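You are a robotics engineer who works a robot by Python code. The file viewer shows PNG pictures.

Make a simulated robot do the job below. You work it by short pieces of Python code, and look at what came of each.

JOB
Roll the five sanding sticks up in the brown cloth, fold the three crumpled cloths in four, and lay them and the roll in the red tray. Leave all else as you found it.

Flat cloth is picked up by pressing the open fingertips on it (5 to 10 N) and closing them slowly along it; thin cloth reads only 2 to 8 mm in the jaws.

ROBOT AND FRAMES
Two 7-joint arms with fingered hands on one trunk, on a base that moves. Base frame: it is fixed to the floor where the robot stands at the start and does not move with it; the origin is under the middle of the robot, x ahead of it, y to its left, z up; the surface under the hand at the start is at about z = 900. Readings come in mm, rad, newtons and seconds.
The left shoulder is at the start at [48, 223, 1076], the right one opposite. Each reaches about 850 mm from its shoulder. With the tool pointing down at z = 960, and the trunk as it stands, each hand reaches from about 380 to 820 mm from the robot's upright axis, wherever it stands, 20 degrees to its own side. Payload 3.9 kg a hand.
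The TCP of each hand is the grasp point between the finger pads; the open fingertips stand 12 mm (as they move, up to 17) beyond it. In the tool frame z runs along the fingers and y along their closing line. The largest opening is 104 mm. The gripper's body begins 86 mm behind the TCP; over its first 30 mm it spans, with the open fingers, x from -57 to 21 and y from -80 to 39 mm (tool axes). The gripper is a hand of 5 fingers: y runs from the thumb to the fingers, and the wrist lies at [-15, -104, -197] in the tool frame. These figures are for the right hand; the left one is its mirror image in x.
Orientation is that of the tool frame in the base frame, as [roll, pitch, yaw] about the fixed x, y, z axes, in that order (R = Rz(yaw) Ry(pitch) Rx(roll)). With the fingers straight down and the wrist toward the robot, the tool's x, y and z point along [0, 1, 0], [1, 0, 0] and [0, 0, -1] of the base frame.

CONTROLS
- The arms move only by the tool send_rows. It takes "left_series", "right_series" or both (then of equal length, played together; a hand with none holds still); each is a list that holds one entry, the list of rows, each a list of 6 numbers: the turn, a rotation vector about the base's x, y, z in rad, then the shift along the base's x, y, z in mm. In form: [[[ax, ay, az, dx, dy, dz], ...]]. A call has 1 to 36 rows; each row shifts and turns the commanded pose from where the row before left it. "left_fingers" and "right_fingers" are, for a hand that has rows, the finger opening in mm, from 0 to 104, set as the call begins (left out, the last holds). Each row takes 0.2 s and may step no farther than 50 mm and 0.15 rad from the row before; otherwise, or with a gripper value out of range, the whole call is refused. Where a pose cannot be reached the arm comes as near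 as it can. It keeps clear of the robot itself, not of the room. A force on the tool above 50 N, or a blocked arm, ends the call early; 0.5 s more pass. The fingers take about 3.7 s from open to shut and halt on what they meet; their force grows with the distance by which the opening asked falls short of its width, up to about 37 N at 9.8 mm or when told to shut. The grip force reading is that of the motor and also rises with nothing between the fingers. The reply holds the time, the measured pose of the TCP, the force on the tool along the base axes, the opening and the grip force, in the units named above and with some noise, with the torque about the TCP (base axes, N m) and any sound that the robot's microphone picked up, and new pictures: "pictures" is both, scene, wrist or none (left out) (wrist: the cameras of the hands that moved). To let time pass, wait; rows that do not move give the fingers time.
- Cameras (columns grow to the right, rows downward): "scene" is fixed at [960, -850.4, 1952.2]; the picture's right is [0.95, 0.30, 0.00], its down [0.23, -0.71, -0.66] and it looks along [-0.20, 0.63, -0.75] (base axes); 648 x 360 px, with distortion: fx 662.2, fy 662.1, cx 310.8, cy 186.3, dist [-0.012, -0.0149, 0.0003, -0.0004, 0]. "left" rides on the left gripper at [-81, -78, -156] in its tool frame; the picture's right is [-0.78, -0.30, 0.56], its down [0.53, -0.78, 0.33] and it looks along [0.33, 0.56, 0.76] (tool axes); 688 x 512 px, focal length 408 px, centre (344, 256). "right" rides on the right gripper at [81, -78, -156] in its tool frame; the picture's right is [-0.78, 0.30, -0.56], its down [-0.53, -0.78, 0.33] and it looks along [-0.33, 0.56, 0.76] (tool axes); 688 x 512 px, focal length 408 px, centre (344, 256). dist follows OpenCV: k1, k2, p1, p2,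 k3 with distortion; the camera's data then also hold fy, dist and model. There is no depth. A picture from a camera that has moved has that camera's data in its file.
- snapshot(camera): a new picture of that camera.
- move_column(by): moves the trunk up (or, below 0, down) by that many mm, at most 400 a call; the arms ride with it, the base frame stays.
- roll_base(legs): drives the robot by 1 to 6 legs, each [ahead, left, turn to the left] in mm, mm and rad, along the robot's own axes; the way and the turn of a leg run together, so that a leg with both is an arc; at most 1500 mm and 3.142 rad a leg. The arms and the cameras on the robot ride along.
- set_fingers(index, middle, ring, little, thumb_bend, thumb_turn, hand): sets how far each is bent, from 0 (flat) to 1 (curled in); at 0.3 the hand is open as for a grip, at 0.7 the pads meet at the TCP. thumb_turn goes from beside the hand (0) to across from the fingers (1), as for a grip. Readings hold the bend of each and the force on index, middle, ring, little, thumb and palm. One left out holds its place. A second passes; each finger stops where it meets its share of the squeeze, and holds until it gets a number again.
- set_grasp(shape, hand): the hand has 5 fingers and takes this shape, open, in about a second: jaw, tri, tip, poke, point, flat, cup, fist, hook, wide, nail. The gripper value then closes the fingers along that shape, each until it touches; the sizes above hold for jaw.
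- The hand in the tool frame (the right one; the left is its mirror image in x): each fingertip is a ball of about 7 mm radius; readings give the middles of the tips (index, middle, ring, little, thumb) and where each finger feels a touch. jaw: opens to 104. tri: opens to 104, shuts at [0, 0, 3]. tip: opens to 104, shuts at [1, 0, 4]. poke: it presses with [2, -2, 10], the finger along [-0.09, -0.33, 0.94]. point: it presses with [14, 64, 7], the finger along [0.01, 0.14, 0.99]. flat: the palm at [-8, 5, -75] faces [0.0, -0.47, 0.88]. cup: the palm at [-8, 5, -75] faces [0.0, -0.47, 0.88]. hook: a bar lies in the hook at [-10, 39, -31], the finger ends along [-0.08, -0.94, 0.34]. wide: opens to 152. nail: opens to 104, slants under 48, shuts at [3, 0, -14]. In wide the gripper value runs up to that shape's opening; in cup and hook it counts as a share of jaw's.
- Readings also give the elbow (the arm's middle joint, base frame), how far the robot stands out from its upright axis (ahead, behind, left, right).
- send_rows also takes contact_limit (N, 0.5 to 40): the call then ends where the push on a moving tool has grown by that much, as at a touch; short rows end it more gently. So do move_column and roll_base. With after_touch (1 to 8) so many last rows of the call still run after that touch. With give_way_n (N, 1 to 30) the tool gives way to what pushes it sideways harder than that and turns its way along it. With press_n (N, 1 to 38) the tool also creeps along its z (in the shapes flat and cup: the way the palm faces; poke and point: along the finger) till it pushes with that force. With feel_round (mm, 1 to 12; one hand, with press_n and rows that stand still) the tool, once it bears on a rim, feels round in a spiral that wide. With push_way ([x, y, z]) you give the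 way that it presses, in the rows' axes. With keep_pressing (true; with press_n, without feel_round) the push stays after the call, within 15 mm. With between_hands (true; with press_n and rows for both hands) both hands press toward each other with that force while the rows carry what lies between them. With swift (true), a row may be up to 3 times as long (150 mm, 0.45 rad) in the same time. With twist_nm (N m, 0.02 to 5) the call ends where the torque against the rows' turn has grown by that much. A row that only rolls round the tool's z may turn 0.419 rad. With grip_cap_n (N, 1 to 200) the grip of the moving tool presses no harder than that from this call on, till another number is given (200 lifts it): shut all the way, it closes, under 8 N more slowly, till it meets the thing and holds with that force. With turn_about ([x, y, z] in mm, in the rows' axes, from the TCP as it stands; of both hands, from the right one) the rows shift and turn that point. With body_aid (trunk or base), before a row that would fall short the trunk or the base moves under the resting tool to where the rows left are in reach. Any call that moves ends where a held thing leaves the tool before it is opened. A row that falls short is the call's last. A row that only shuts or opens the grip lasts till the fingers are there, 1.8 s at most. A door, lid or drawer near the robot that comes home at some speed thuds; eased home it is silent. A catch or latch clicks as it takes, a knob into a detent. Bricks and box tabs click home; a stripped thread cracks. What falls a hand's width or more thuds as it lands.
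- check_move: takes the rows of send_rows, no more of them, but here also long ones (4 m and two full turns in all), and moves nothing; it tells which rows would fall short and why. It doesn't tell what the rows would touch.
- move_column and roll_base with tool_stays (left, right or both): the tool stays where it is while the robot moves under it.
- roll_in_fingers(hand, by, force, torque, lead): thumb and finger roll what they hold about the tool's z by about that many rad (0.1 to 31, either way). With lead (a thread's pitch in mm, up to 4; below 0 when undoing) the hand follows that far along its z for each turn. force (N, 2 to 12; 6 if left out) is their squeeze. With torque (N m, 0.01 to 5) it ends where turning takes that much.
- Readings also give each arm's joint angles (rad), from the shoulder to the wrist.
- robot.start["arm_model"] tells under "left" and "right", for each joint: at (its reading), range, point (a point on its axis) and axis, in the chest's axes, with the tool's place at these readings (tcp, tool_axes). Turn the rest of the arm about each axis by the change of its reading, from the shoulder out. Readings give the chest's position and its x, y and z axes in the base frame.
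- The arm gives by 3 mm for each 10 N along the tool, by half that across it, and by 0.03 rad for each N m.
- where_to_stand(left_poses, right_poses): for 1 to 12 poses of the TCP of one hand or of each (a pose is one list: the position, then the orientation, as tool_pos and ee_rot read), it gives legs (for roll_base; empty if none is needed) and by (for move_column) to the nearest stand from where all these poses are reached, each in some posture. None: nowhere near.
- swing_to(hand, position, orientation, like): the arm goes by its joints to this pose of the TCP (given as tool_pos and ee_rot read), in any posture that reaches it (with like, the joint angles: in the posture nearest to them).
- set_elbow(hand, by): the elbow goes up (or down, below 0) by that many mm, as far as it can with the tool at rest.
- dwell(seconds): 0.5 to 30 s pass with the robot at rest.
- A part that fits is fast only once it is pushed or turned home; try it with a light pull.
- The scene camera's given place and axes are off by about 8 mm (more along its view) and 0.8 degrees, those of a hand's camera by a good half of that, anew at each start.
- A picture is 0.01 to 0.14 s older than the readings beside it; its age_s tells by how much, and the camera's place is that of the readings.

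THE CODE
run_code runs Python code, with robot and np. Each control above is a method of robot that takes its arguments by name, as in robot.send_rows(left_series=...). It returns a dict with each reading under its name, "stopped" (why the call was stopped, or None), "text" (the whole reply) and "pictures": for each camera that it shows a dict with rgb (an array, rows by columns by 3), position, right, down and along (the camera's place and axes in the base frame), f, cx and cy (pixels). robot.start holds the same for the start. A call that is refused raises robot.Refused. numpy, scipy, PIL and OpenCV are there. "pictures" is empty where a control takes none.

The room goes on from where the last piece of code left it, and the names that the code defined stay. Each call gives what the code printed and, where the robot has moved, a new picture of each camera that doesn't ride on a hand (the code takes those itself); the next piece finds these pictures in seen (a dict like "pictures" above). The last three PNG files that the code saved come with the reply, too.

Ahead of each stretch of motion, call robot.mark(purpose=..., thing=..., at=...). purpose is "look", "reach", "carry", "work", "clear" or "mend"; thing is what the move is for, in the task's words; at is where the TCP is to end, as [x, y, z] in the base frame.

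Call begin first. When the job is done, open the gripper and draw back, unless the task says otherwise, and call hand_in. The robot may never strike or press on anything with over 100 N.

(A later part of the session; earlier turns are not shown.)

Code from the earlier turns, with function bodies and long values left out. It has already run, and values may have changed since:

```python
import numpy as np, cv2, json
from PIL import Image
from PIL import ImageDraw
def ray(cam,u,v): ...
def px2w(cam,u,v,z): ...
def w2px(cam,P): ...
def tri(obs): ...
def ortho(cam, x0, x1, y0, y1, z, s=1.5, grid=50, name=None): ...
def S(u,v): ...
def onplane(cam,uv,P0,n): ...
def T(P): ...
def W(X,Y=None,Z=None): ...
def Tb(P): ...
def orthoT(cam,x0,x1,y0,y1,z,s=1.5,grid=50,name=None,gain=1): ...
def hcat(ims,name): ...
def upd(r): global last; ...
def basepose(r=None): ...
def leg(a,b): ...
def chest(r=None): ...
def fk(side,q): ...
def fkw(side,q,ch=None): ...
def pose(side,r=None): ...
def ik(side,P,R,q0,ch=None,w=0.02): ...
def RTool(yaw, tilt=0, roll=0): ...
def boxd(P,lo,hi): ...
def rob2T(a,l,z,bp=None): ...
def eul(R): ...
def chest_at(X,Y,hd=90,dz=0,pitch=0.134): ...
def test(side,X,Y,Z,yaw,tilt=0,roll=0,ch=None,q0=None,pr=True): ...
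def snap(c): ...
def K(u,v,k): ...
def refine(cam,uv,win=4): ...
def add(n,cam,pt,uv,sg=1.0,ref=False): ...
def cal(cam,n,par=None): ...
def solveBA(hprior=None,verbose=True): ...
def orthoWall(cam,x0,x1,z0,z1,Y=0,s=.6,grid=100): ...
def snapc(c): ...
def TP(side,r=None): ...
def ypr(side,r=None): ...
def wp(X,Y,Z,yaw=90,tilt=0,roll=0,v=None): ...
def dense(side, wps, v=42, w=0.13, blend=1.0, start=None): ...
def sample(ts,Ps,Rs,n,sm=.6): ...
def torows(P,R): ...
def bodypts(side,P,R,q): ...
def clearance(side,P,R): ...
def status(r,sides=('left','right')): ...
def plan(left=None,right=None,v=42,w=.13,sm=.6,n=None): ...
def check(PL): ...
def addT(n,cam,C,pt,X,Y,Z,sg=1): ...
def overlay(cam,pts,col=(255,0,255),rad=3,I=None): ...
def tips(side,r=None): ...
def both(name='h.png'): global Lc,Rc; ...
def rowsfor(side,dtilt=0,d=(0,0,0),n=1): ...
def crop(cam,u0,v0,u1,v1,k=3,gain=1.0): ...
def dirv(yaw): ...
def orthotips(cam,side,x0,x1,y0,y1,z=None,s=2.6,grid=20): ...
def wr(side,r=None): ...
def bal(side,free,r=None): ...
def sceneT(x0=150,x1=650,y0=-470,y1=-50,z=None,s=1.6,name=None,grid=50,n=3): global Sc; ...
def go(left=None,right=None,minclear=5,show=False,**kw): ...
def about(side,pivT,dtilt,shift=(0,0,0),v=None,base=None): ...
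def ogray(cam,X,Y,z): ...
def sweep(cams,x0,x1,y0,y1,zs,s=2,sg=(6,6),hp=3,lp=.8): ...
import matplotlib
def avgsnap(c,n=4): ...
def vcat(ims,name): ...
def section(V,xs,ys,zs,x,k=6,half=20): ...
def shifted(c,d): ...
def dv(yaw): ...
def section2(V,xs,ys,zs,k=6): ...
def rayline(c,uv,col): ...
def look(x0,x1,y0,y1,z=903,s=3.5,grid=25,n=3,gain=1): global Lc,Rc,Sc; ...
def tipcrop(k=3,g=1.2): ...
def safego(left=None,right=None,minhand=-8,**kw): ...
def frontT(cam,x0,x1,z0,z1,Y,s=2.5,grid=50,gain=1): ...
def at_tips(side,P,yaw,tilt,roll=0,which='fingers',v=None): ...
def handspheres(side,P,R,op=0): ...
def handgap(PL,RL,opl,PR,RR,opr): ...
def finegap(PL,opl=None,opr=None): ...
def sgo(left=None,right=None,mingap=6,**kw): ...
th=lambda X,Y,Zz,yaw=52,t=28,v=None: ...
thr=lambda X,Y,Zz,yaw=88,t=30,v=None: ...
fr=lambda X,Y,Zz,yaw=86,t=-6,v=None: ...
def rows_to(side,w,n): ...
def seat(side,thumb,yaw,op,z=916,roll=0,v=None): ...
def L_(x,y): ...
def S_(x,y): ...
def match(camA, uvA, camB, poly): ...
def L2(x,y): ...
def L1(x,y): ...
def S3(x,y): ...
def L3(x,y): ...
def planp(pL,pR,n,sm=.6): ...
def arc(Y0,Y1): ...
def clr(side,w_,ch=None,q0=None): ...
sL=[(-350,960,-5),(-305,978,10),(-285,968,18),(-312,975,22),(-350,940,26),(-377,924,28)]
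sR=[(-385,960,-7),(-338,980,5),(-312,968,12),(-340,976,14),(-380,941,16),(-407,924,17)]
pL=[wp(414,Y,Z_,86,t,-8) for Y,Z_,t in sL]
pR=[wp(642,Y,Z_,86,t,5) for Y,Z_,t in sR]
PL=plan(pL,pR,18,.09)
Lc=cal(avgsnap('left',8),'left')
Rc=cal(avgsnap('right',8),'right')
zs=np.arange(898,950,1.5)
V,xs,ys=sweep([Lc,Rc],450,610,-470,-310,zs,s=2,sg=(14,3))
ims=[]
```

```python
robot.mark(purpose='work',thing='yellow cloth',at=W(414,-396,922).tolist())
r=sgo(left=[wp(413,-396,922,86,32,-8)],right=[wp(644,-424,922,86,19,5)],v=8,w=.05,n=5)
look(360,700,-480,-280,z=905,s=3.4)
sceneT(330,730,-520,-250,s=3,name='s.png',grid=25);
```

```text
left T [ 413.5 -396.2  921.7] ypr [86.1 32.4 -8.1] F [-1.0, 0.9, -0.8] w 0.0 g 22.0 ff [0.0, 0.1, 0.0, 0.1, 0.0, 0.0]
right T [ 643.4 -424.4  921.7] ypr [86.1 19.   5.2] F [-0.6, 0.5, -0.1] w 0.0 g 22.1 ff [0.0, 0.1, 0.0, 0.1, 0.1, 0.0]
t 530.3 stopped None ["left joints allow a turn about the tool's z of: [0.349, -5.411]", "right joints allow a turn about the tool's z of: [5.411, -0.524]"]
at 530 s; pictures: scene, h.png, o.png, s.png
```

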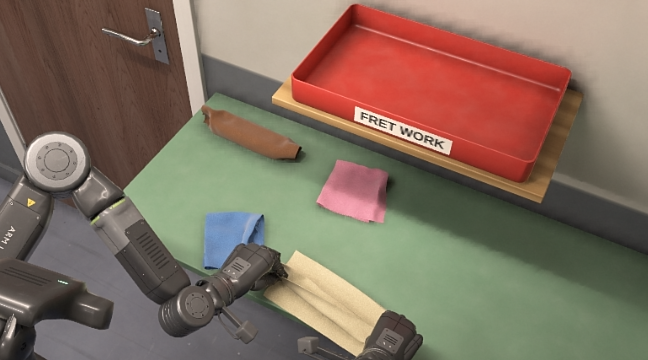

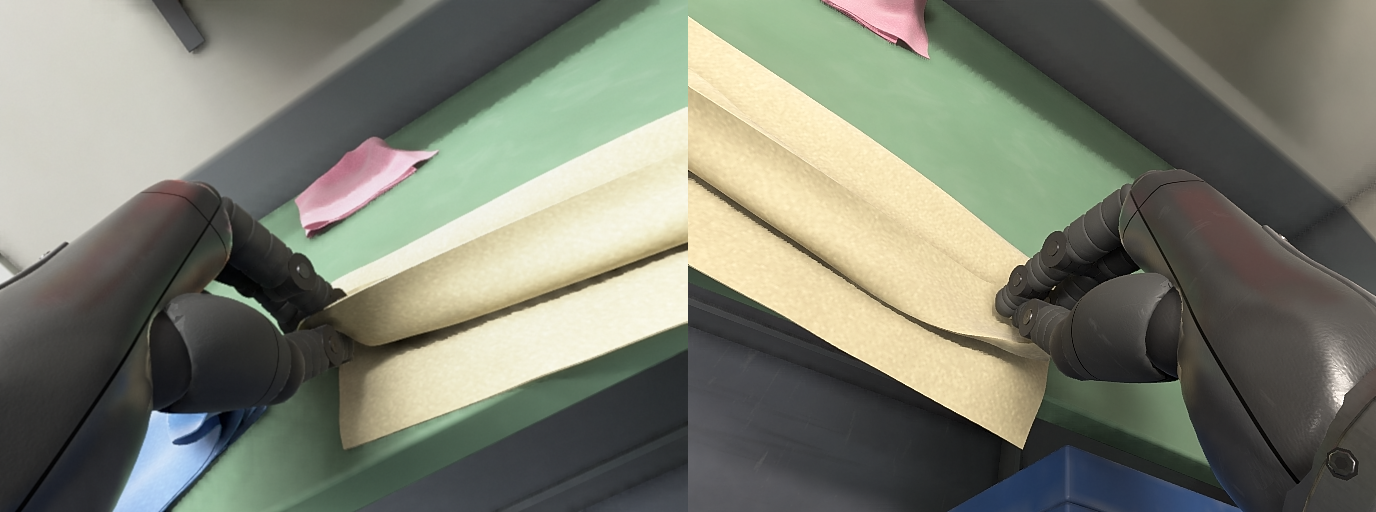

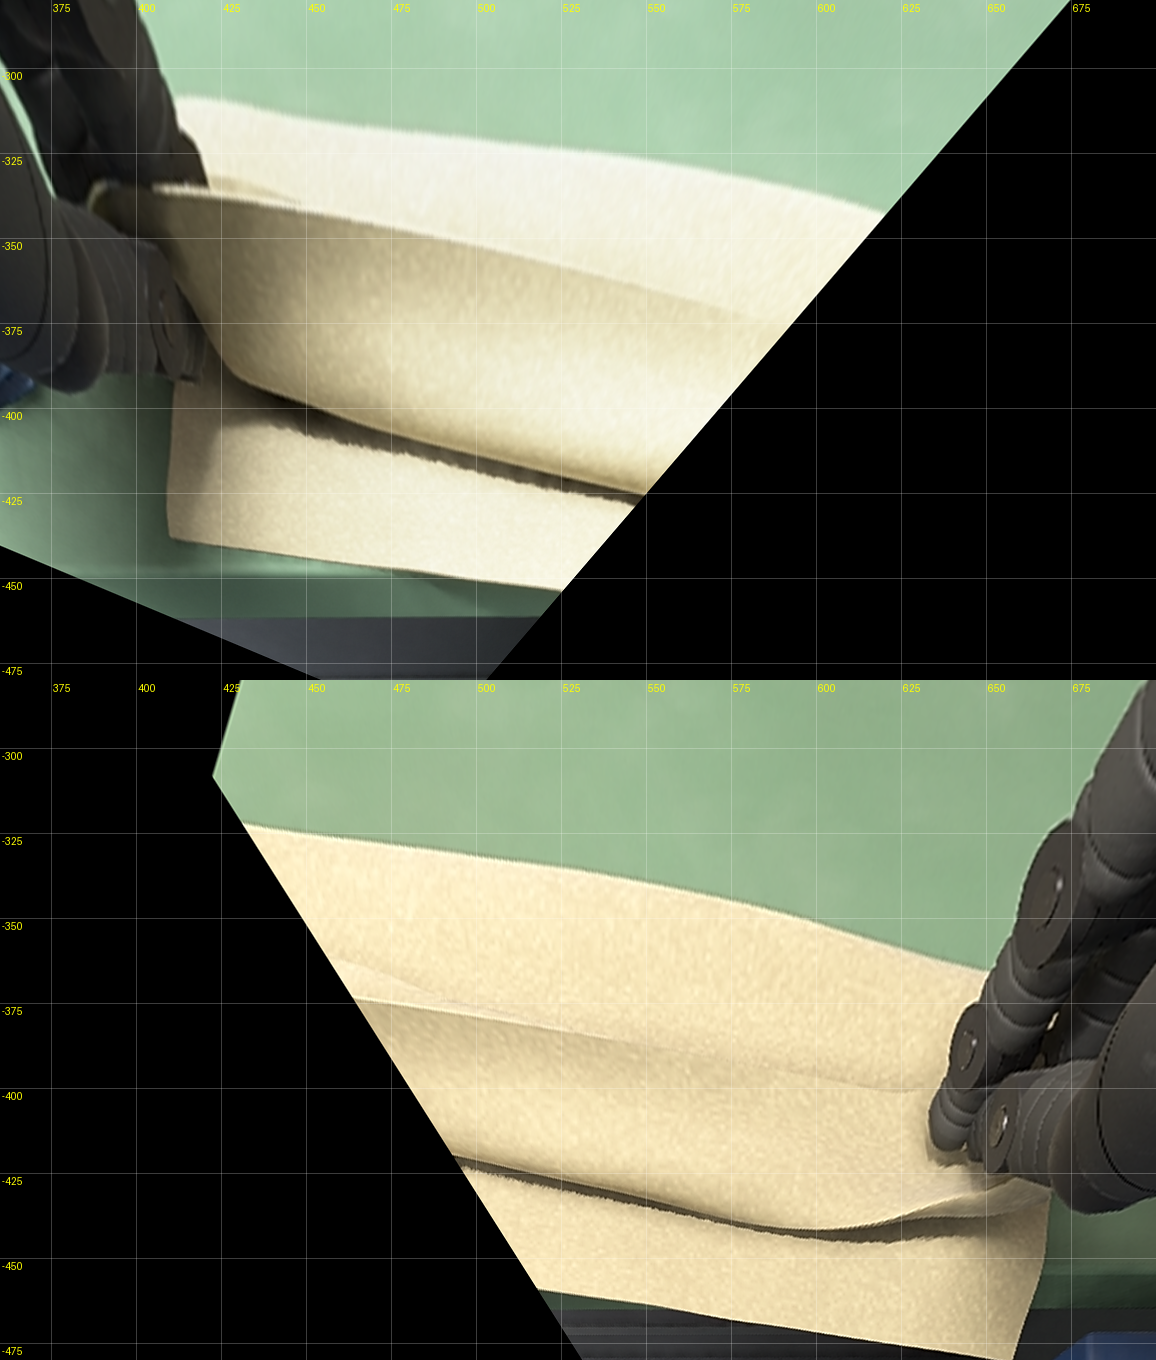

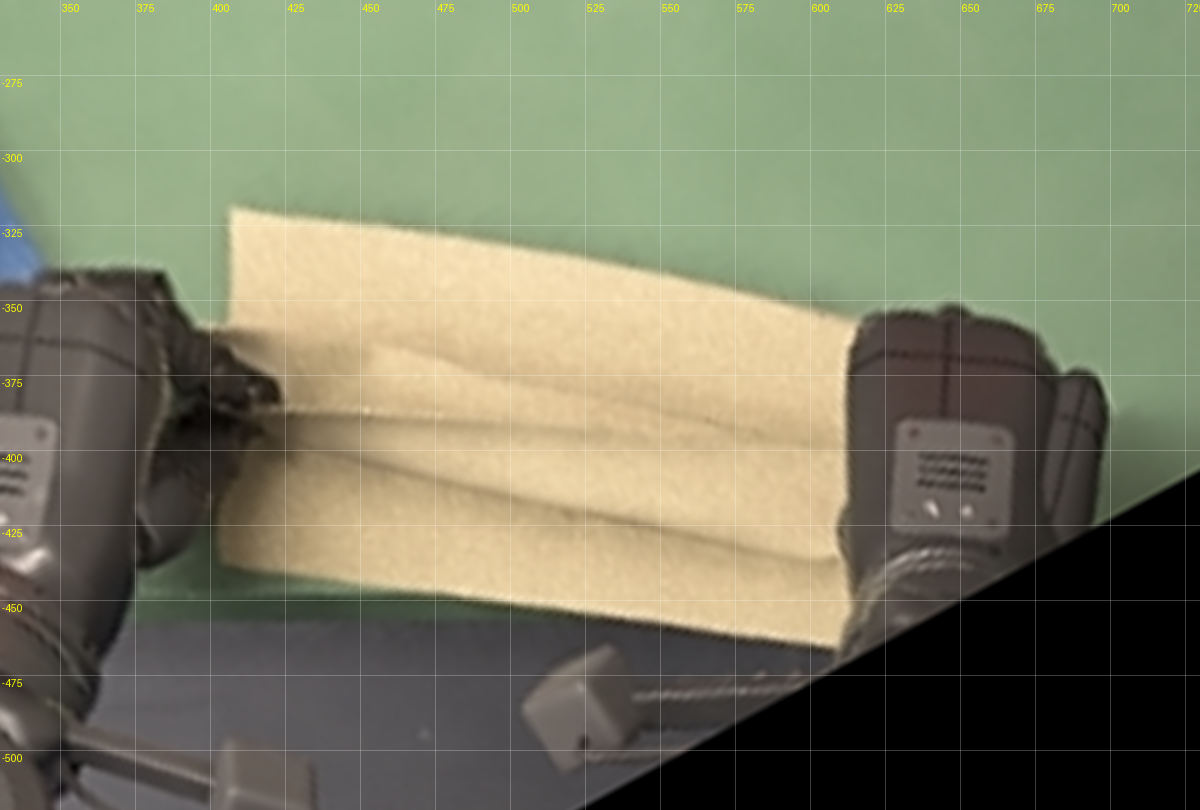

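```python
pL=[wp(413,-408,929,86,26,-8),wp(410,-455,930,86,12,-8)]; pR=[wp(644,-438,924,86,8,5),wp(644,-482,925,86,-6,5)]
go(left=pL,right=pR,dry=True)
robot.mark(purpose='clear',thing='yellow cloth',at=W(410,-455,930).tolist())
r=sgo(left=pL[:1],right=pR[:1],lf=30,rf=30,n=6,quiet=True)
r=sgo(left=pL[1:],right=pR[1:],n=6)
look(360,700,-500,-280,z=905,s=3.4)
sceneT(330,730,-520,-250,s=3,name='s.png',grid=25);
```

```text
left rows 6 near {} ikerr 0.0 q [ 2.16  0.16 -1.91  2.11 -2.19  1.31 -1.04]
right rows 6 near {'can': (15, 'elbow', 1), 'wallbox': (18, 'elbow', 1)} ikerr 0.0 q [ 2.17  1.42 -1.88  2.28 -1.82  1.26 -2.13]
hands apart (49, 'cam', 'cam', 0)
every row is in reach
left fingertips at the last pose, as now bent (base frame): [[701.0, -272.0, 927.0], [682.0, -270.0, 926.0], [653.0, -283.0, 989.0], [640.0, -281.0, 993.0], [690.0, -276.0, 927.0]]
right fingertips at the last pose, as now bent (base frame): [[904.0, -336.0, 921.0], [922.0, -351.0, 923.0], [945.0, -350.0, 989.0], [957.0, -355.0, 993.0], [913.0, -340.0, 925.0]]
left T [ 410.6 -454.7  929.8] ypr [86.  11.5 -8. ] F [-1.2, 1.0, -0.9] w 31.6 g 0.0 ff [0.0, 0.0, 0.1, 0.0, 0.0, 0.1]
right T [ 643.9 -481.4  924.8] ypr [85.8 -5.7  5. ] F [0.1, 0.3, 0.2] w 30.8 g 0.0 ff [0.0, 0.0, 0.1, 0.0, 0.0, 0.1]
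t 533.5 stopped None ["left joints allow a turn about the tool's z of: [2.443, -4.887]", "right joints allow a turn about the tool's z of: [5.411, -0.524]"]
at 534 s; pictures: scene, h.png, o.png, s.png
```

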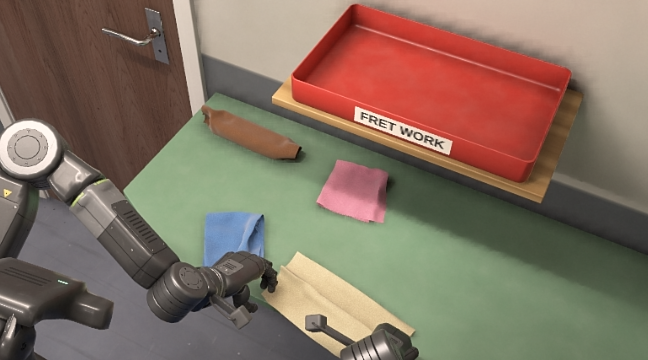

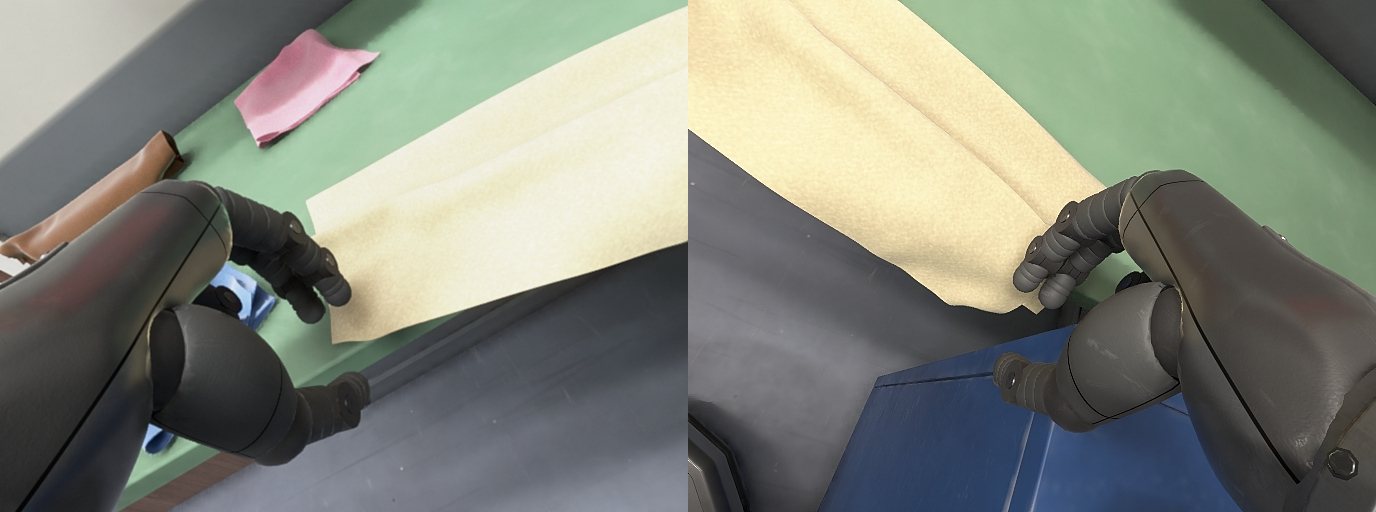

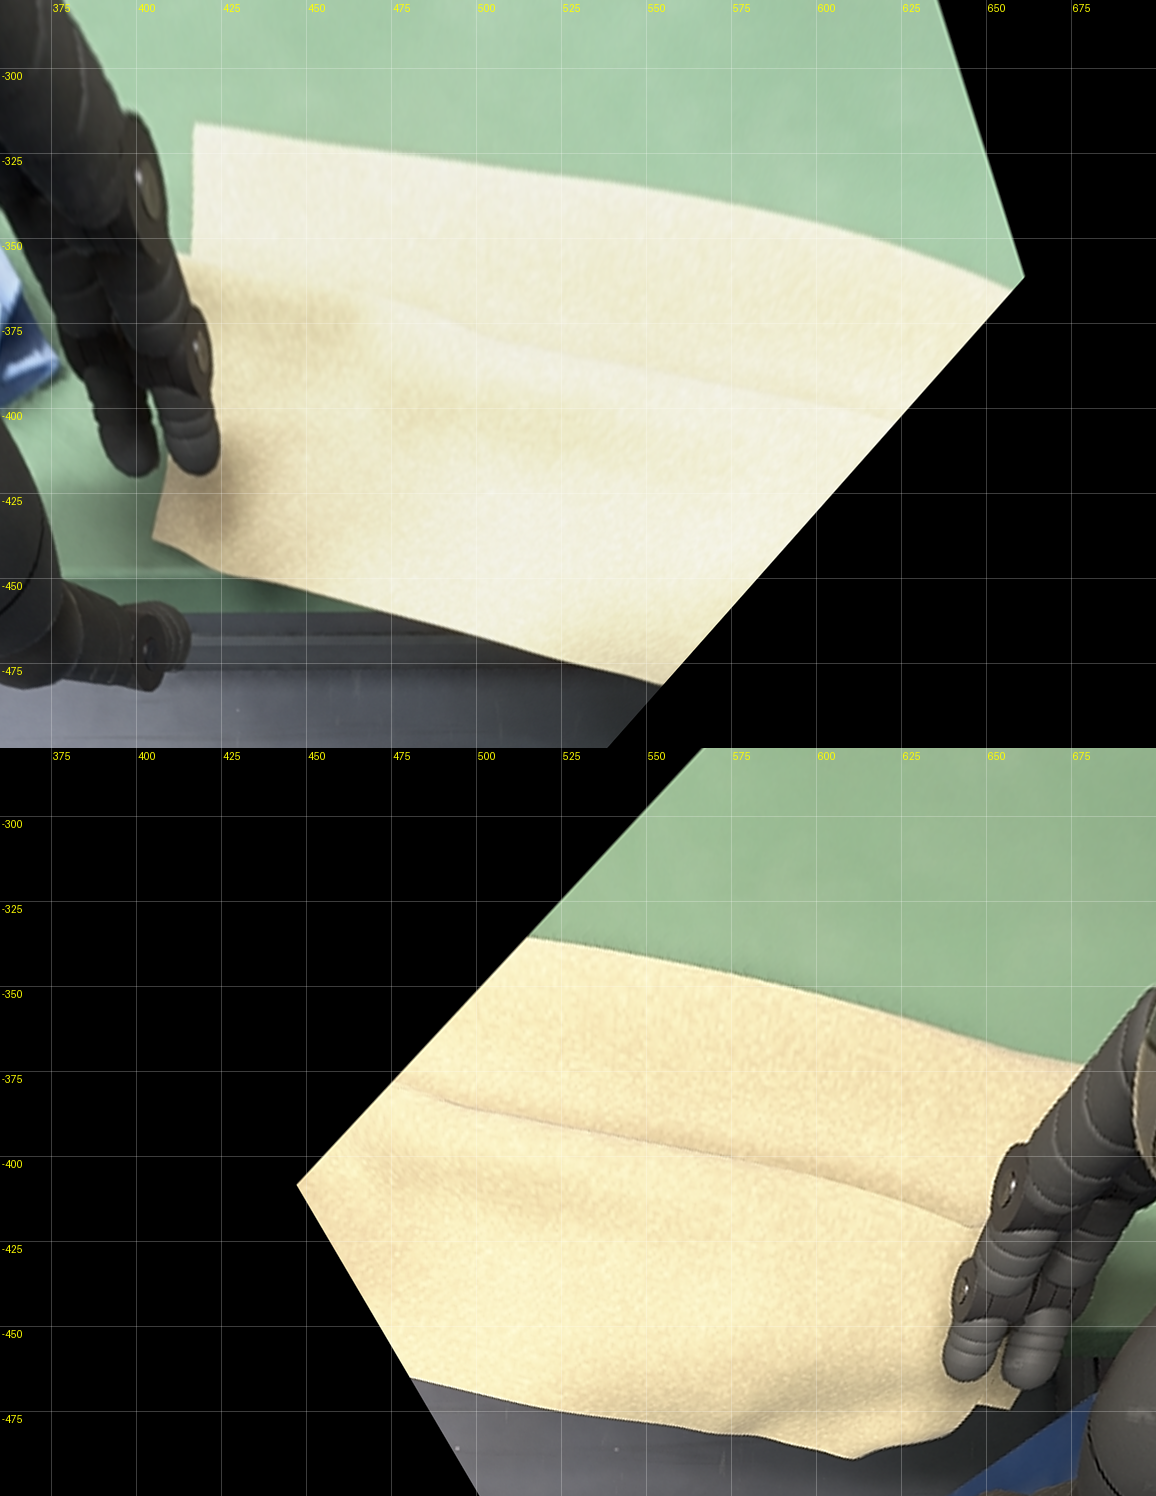

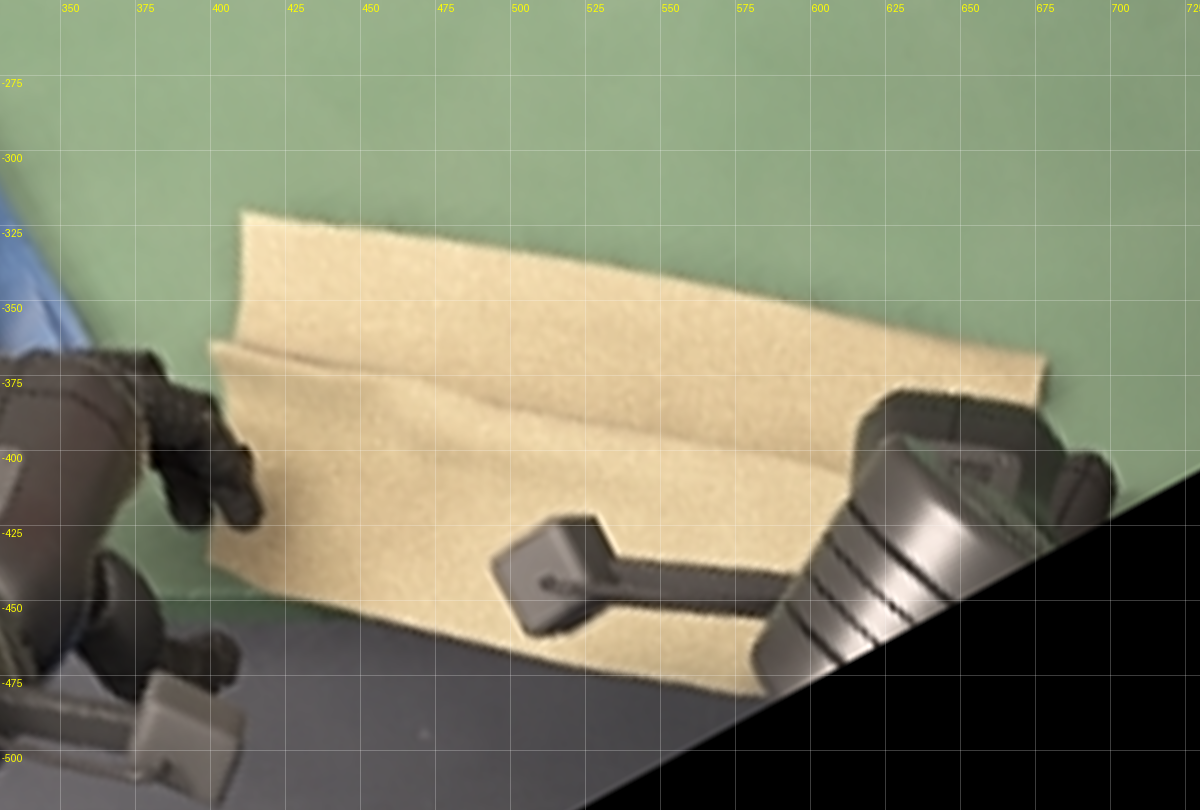

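```python
Lc=cal(avgsnap('left',8),'left'); Rc=cal(avgsnap('right',8),'right')
def enh(I,lo=150,hi=255):
    a=np.array(I).astype(float); g=a[...,2]*.6+a[...,1]*.4; return Image.fromarray((np.clip((g-lo)/(hi-lo),0,1)*255).astype(np.uint8)).convert('RGB')
vcat([enh(orthoT(Lc,380,700,-500,-300,907,s=4,grid=25),150,245),enh(orthoT(Rc,380,700,-500,-300,907,s=4,grid=25),130,240)],'o.png')
crop(Rc,150,100,430,340,4.5,0.8).save('c.png')
```

```text
at 534 s; pictures: o.png, c.png
```

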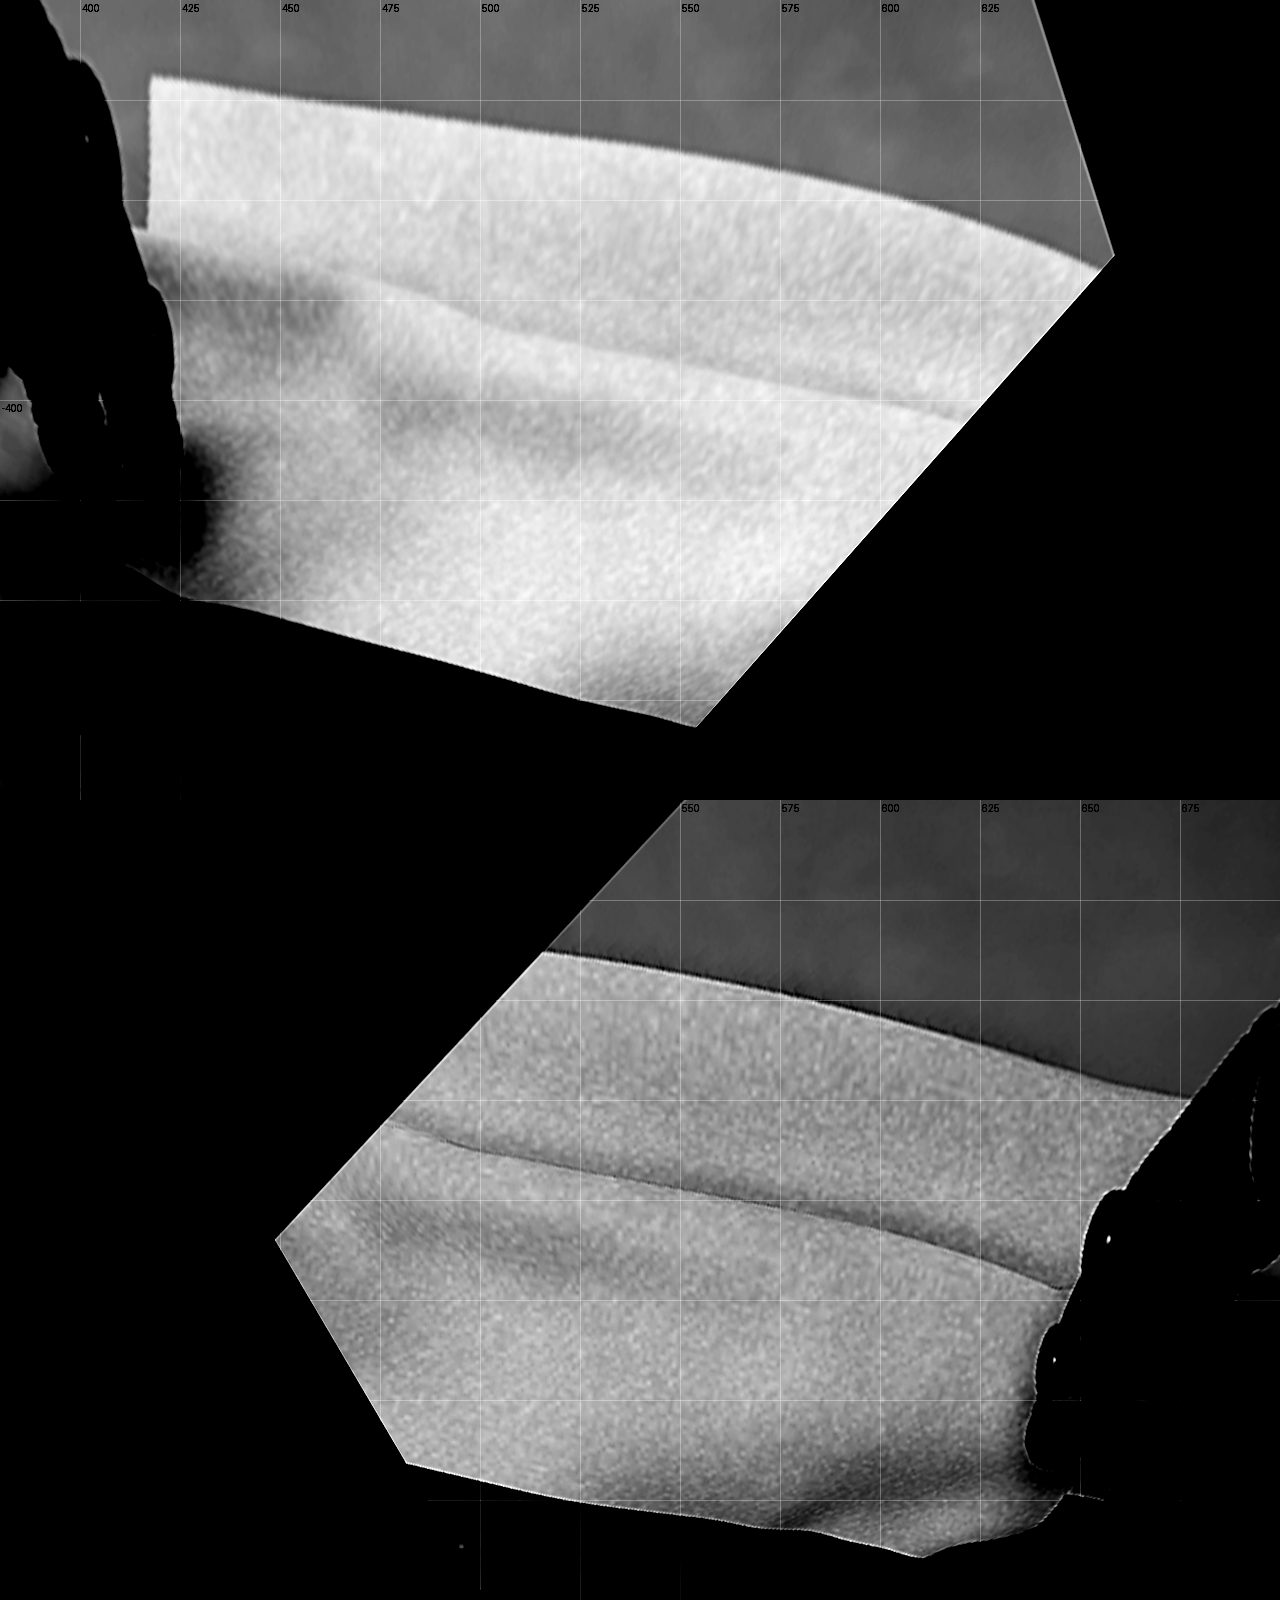

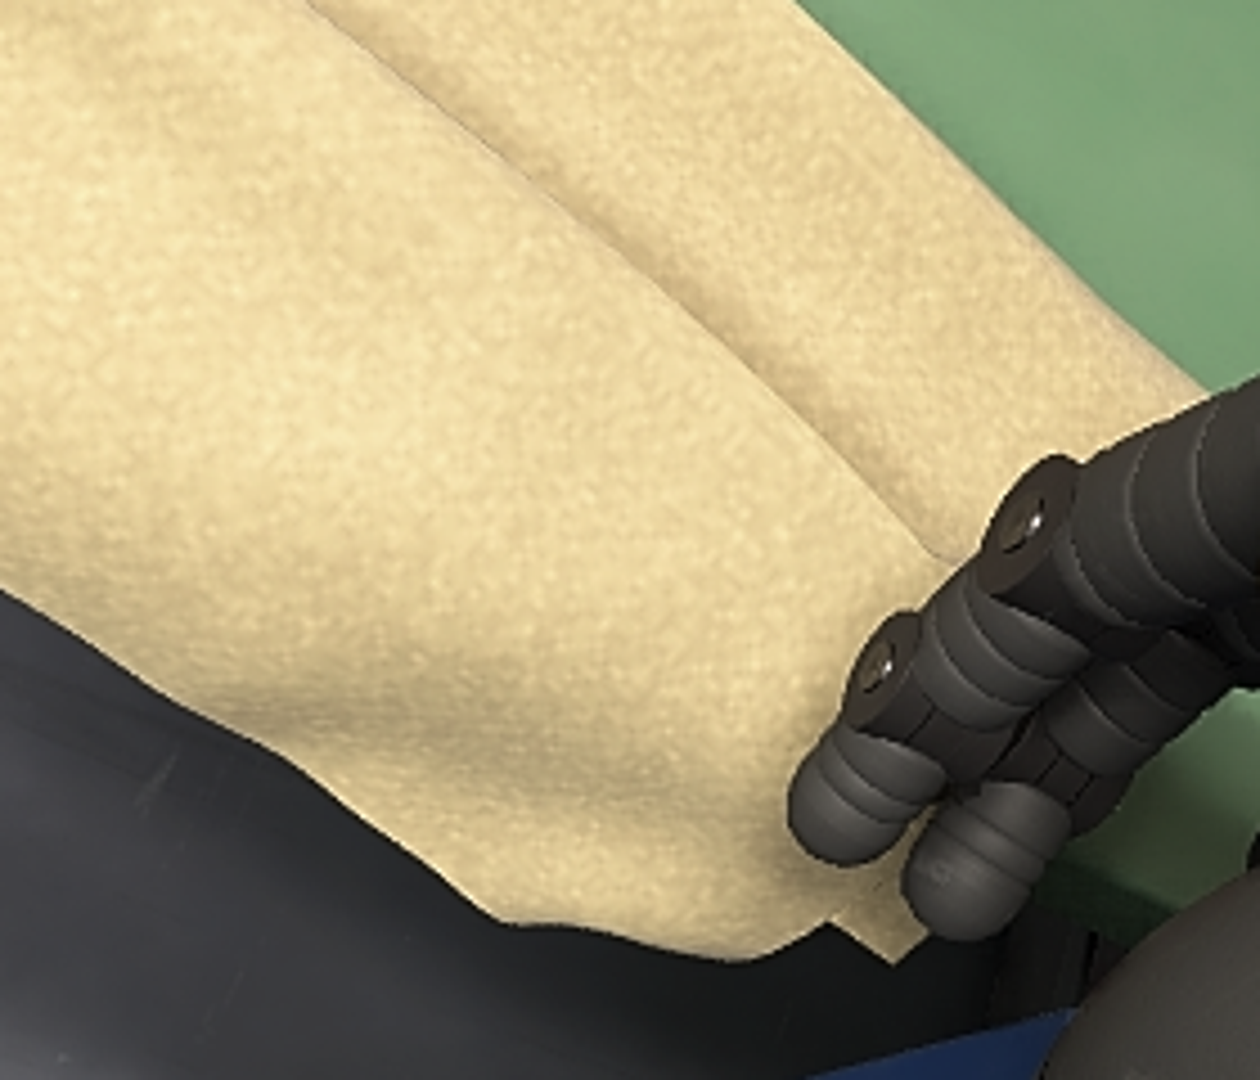

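```python
Lw=seat('left',(428,-403),79,35,z=917,roll=-4); Rw=seat('right',(633,-442),86,29,z=917,roll=4)
Lw=(Lw[0],RTool(79,1.5,-4),None); Rw=(Rw[0],RTool(86,1.5,4),None)
print(Tb(Lw[0]).round(),Tb(Rw[0]).round())
pL=[wp(416,-440,945,84,8,-6),wp(432,-381,940,79,2,-4),Lw]; pR=[wp(643,-470,945,86,-3,5),wp(635,-422,940,86,1,4),Rw]
go(left=pL,right=pR,dry=True)
robot.mark(purpose='mend',thing='yellow cloth',at=Lw[0].tolist())
r=sgo(left=pL,right=pR,lf=35,rf=29,v=18,quiet=True)
r=upd(robot.send_rows(left_series=[[[0.]*6]*4],right_series=[[[0.]*6]*4],press_n=6,push_way=[0,0,-1])); status(r)
print(Tb(tips('left')).round(1)[[0,1,4]],Tb(tips('right')).round(1)[[0,1,4]])
look(380,700,-500,-290,z=906,s=3.4)
```

```text
[ 433. -379.  917.] [ 635. -420.  917.]
left rows 5 near {} ikerr 0.0 q [ 2.07  0.12 -1.89  1.68 -1.93  1.09 -1.59]
right rows 5 near {'can': (34, 'elbow', 1), 'wallbox': (21, 'elbow', 1)} ikerr 0.0 q [ 2.07  1.29 -1.88  2.18 -2.01  1.13 -2.05]
hands apart (14, 'cam', 'cam', 3)
every row is in reach
left fingertips at the last pose, as now bent (base frame): [[743.0, -187.0, 914.0], [727.0, -180.0, 913.0], [697.0, -201.0, 971.0], [685.0, -198.0, 975.0], [719.0, -225.0, 913.0]]
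right fingertips at the last pose, as now bent (base frame): [[914.0, -259.0, 914.0], [931.0, -263.0, 913.0], [942.0, -298.0, 971.0], [953.0, -302.0, 977.0], [910.0, -305.0, 914.0]]
left T [ 432.4 -378.7  913.5] ypr [79.   1.7 -4.2] F [-0.6, 0.8, 7.7] w 34.8 g 0.1 ff [0.1, 0.0, 0.0, 0.0, 0.0, 0.0]
right T [ 633.6 -420.9  912.4] ypr [86.3  1.4  3.7] F [0.5, 0.0, 6.4] w 30.4 g 0.0 ff [0.0, 0.0, 0.0, 0.0, 0.0, 0.0]
t 537.4 stopped None ["left joints allow a turn about the tool's z of: [0.873, -1.571]", "right joints allow a turn about the tool's z of: [5.411, -0.524]"]
[[ 445.6 -355.8  910.8]
 [ 428.9 -351.9  909.7]
 [ 427.1 -403.3  909.7]] [[ 627.  -398.   909.2]
 [ 643.8 -399.6  908.4]
 [ 632.  -443.9  908.5]]
at 538 s; pictures: scene, h.png, o.png
```

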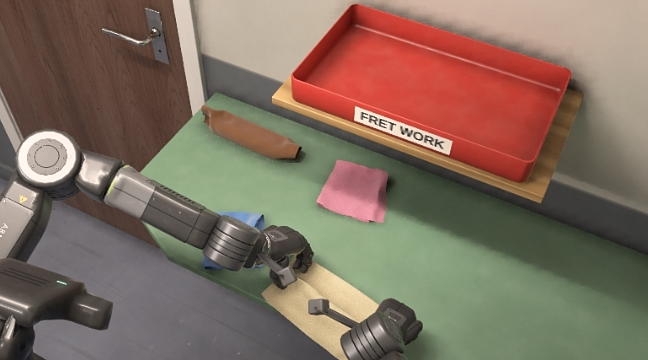

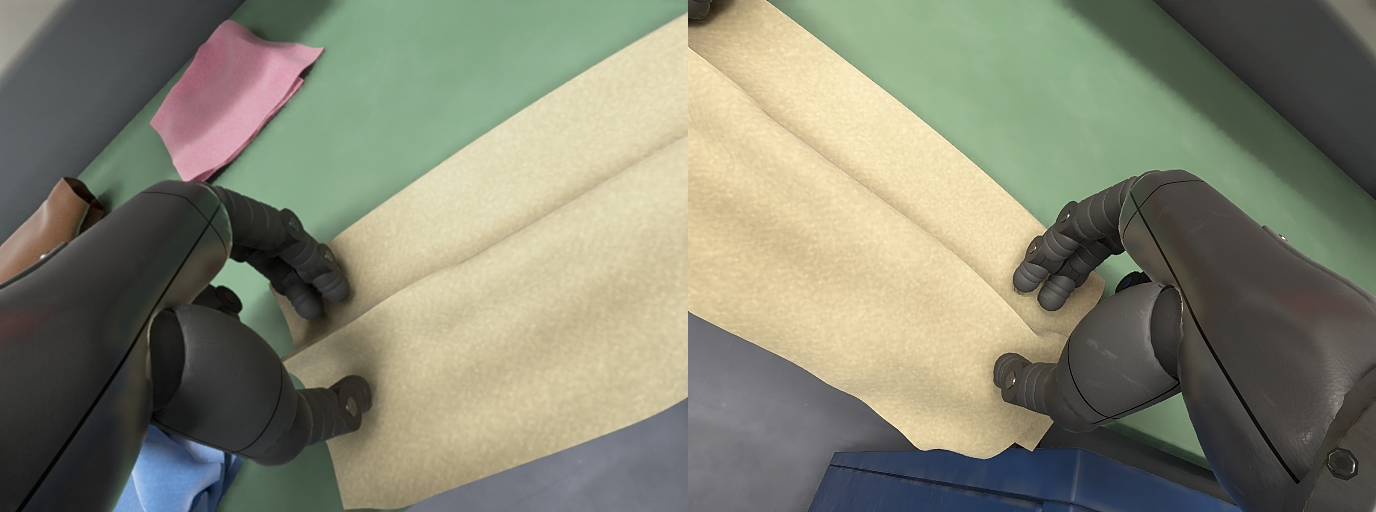

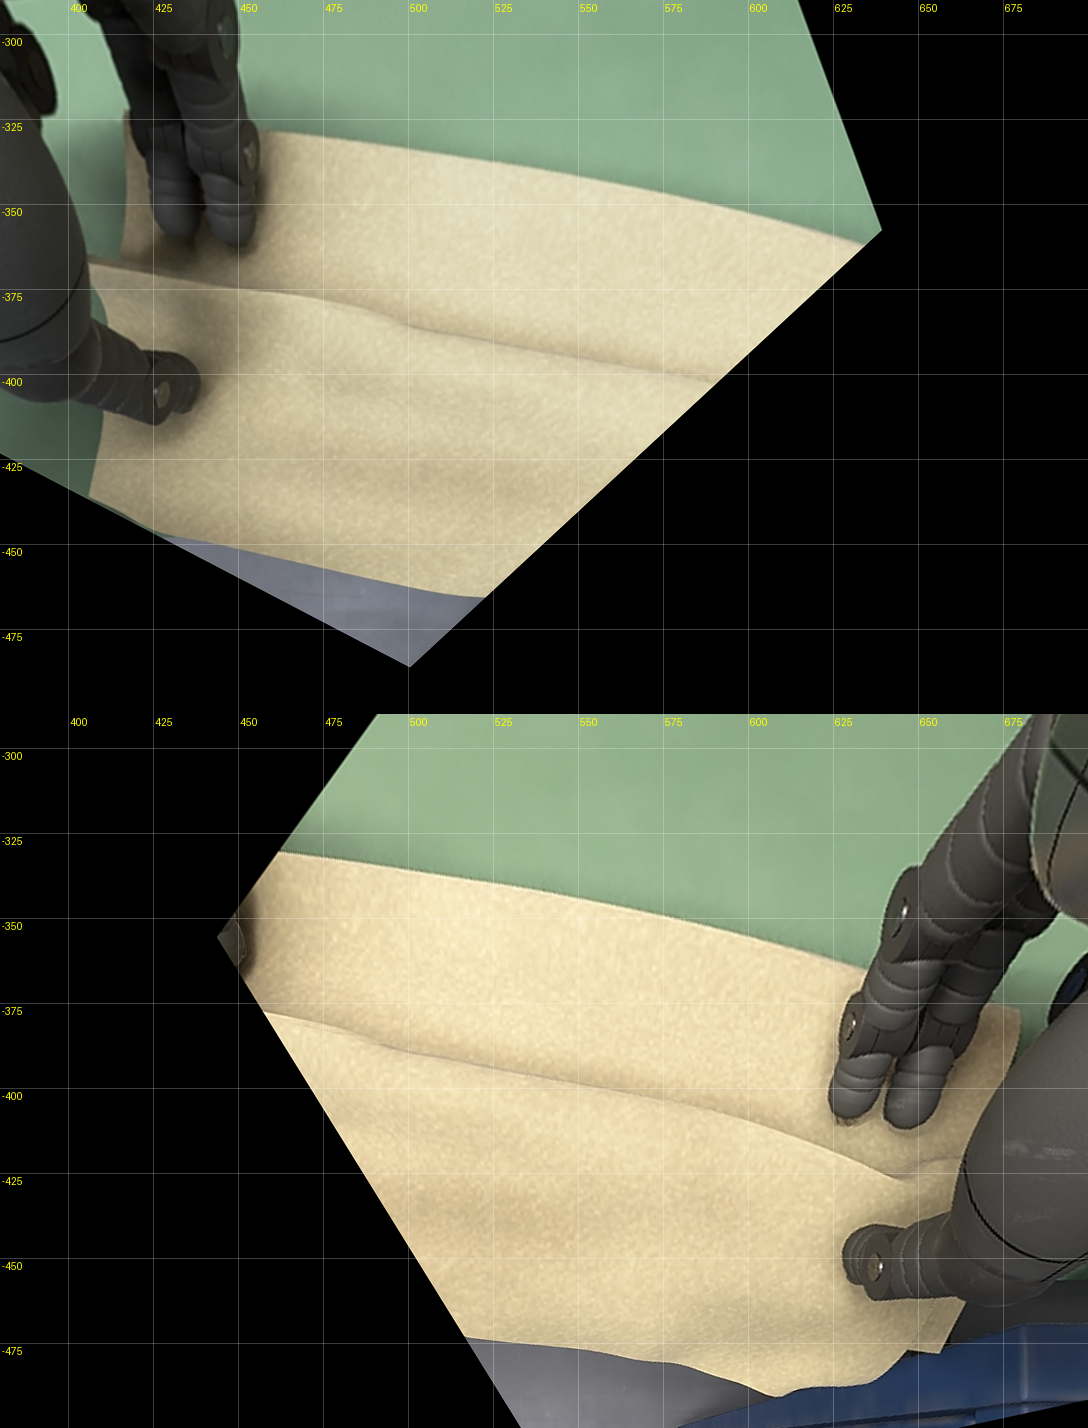

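```python
r=upd(robot.send_rows(left_series=[rowsfor('left',0,21*dv(79),8)],right_series=[rowsfor('right',0,30*dv(86),8)],left_fingers=66,right_fingers=72,press_n=5,push_way=[0,0,-1])); status(r)
print(Tb(tips('left')).round(1)[[0,1,4]],Tb(tips('right')).round(1)[[0,1,4]])
look(380,700,-500,-270,z=906,s=3.4)
```

```text
left T [ 437.3 -358.5  912. ] ypr [79.   1.8 -4.1] F [-0.2, 0.2, 6.0] w 27.4 g 1.7 ff [0.1, 0.0, 0.0, 0.1, 0.0, 0.1]
right T [ 636.4 -391.4  912.7] ypr [86.3  1.1  3.7] F [-0.7, -1.6, 7.6] w 64.0 g 1.1 ff [0.0, 0.1, 0.0, 0.0, 0.0, 0.1]
t 539.8 stopped None ["left joints allow a turn about the tool's z of: [0.873, -1.396]", "right joints allow a turn about the tool's z of: [5.585, -0.524]"]
[[ 448.4 -343.3  910.6]
 [ 432.2 -340.1  908.8]
 [ 435.  -376.3  909.8]] [[ 628.9 -352.9  910.5]
 [ 646.9 -349.3  908.5]
 [ 633.9 -429.6  908.8]]
at 540 s; pictures: scene, h.png, o.png
```

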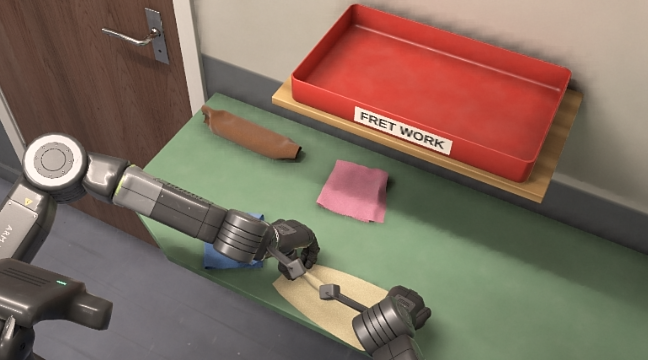

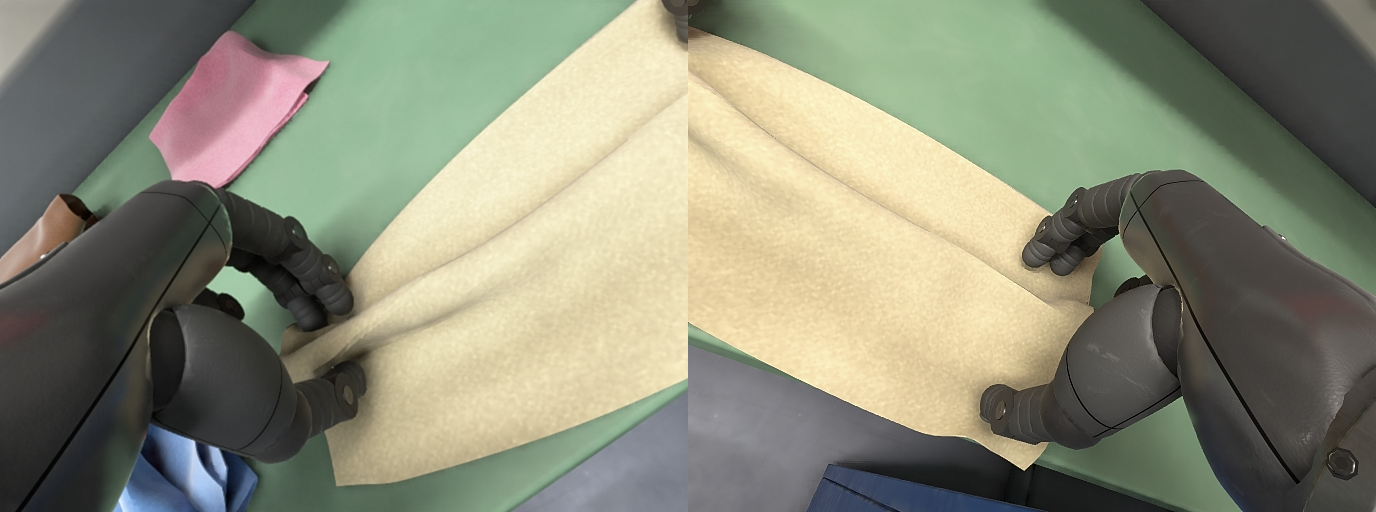

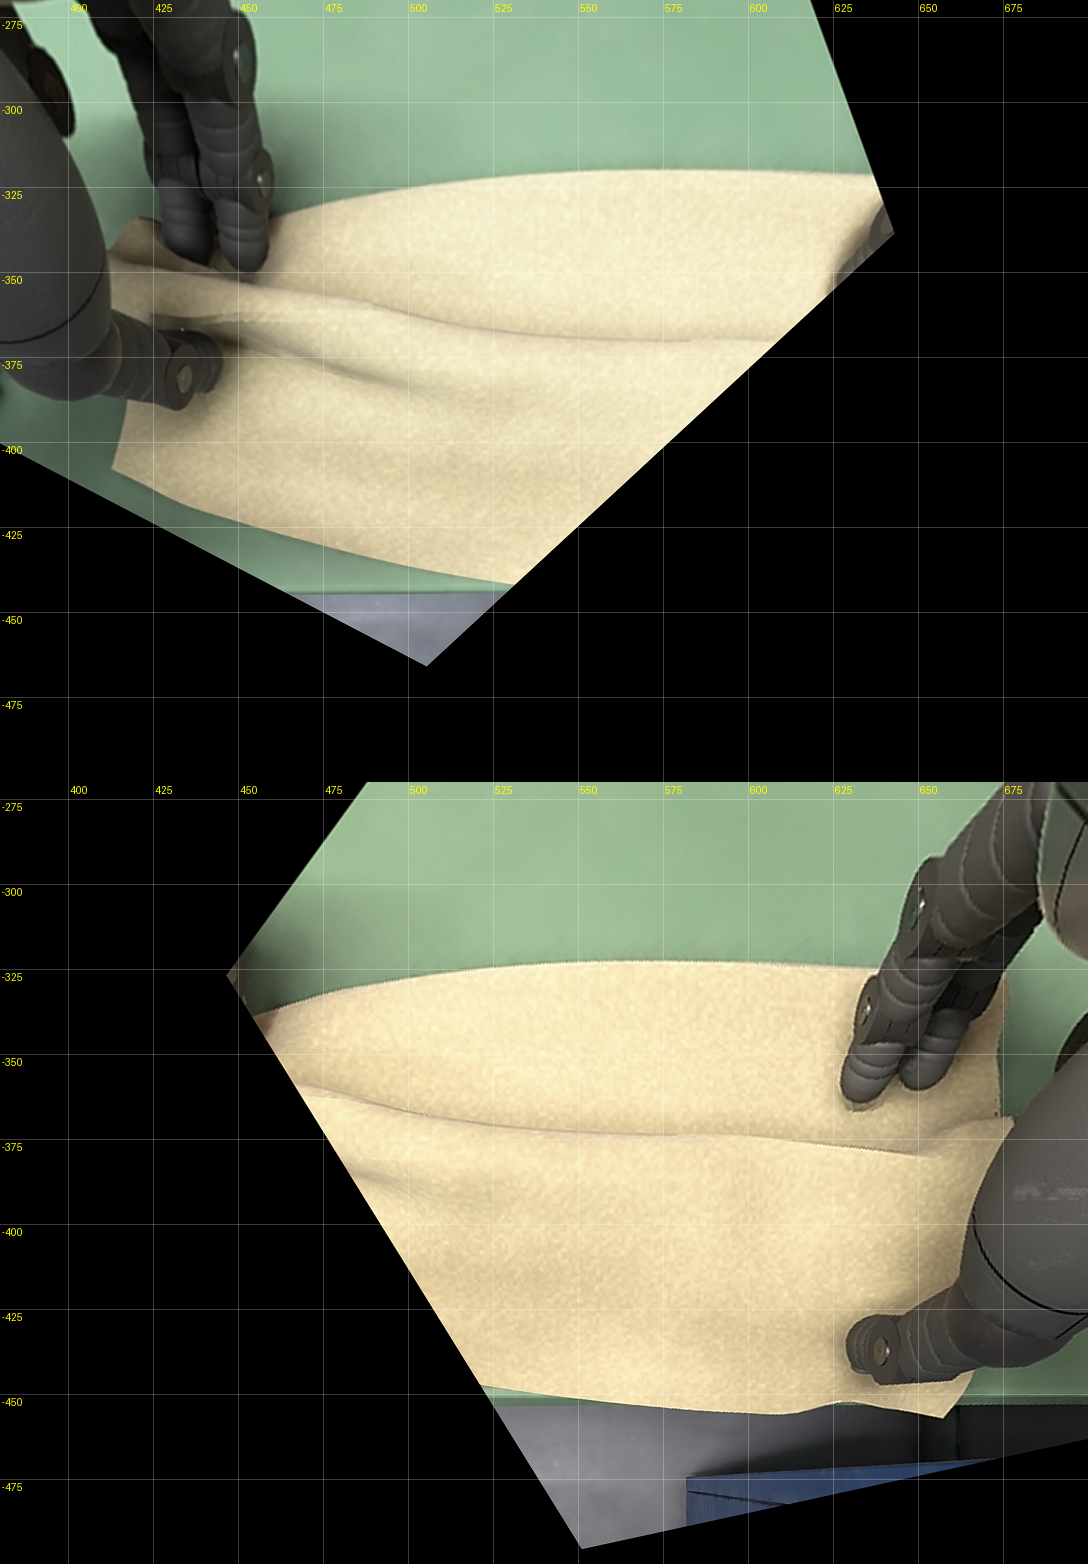

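```python
print([l for l in r['text'].split('\n') if 'finger' in l or 'width' in l or 'bend' in l])
r=upd(robot.send_rows(left_series=[rowsfor('left',0,4*dv(79),6)],right_series=[rowsfor('right',0,24*dv(88),6)],press_n=2.5,push_way=[0,0,-1])); status(r)
print(Tb(tips('left')).round(1)[[0,1,4]],Tb(tips('right')).round(1)[[0,1,4]])
look(380,700,-480,-260,z=906,s=3.4)
```

```text
['left_width: 27.4', 'left_finger_force: 1.7', 'left_bend: [0.63, 0.63, 1.0, 1.0, 0.58, 1.0]', 'left_finger forces: [0.1, 0.0, 0.0, 0.1, 0.0, 0.1]', 'left_fingertips: [[-7.8, 17.0, 2.5], [8.8, 17.0, 3.1], [25.2, -5.7, -63.5], [35.4, -7.5, -67.6], [-1.0, -18.0, 1.7]]', 'right_width: 64.0', 'right_finger_force: 1.1', 'right_bend: [0.46, 0.42, 0.99, 1.0, 0.46, 0.99]', 'right_finger forces: [0.0, 0.1, 0.0, 0.0, 0.0, 0.1]', 'right_fingertips: [[9.8, 37.9, 3.6], [-8.1, 42.6, 4.5], [-24.6, -6.5, -60.7], [-36.8, -6.5, -66.8], [-0.2, -38.4, 3.1]]']
left T [ 437.4 -354.5  912.9] ypr [79.   1.8 -4.1] F [-0.4, -0.4, 3.3] w 23.2 g 0.8 ff [0.0, 0.1, 0.1, 0.0, 0.0, 0.1]
right T [ 637.7 -366.4  912.9] ypr [86.3  1.2  3.7] F [-0.1, -0.7, 2.6] w 63.1 g 0.4 ff [0.0, 0.0, 0.1, 0.0, 0.0, 0.1]
t 541.5 stopped None ["left joints allow a turn about the tool's z of: [0.873, -1.396]", "right joints allow a turn about the tool's z of: [5.585, -0.524]"]
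[[ 448.6 -339.7  910.1]
 [ 431.9 -337.7  909.1]
 [ 435.  -373.9  910.2]] [[ 630.1 -327.9  910.7]
 [ 648.2 -324.3  908.8]
 [ 634.3 -403.4  908.6]]
at 542 s; pictures: scene, h.png, o.png
```

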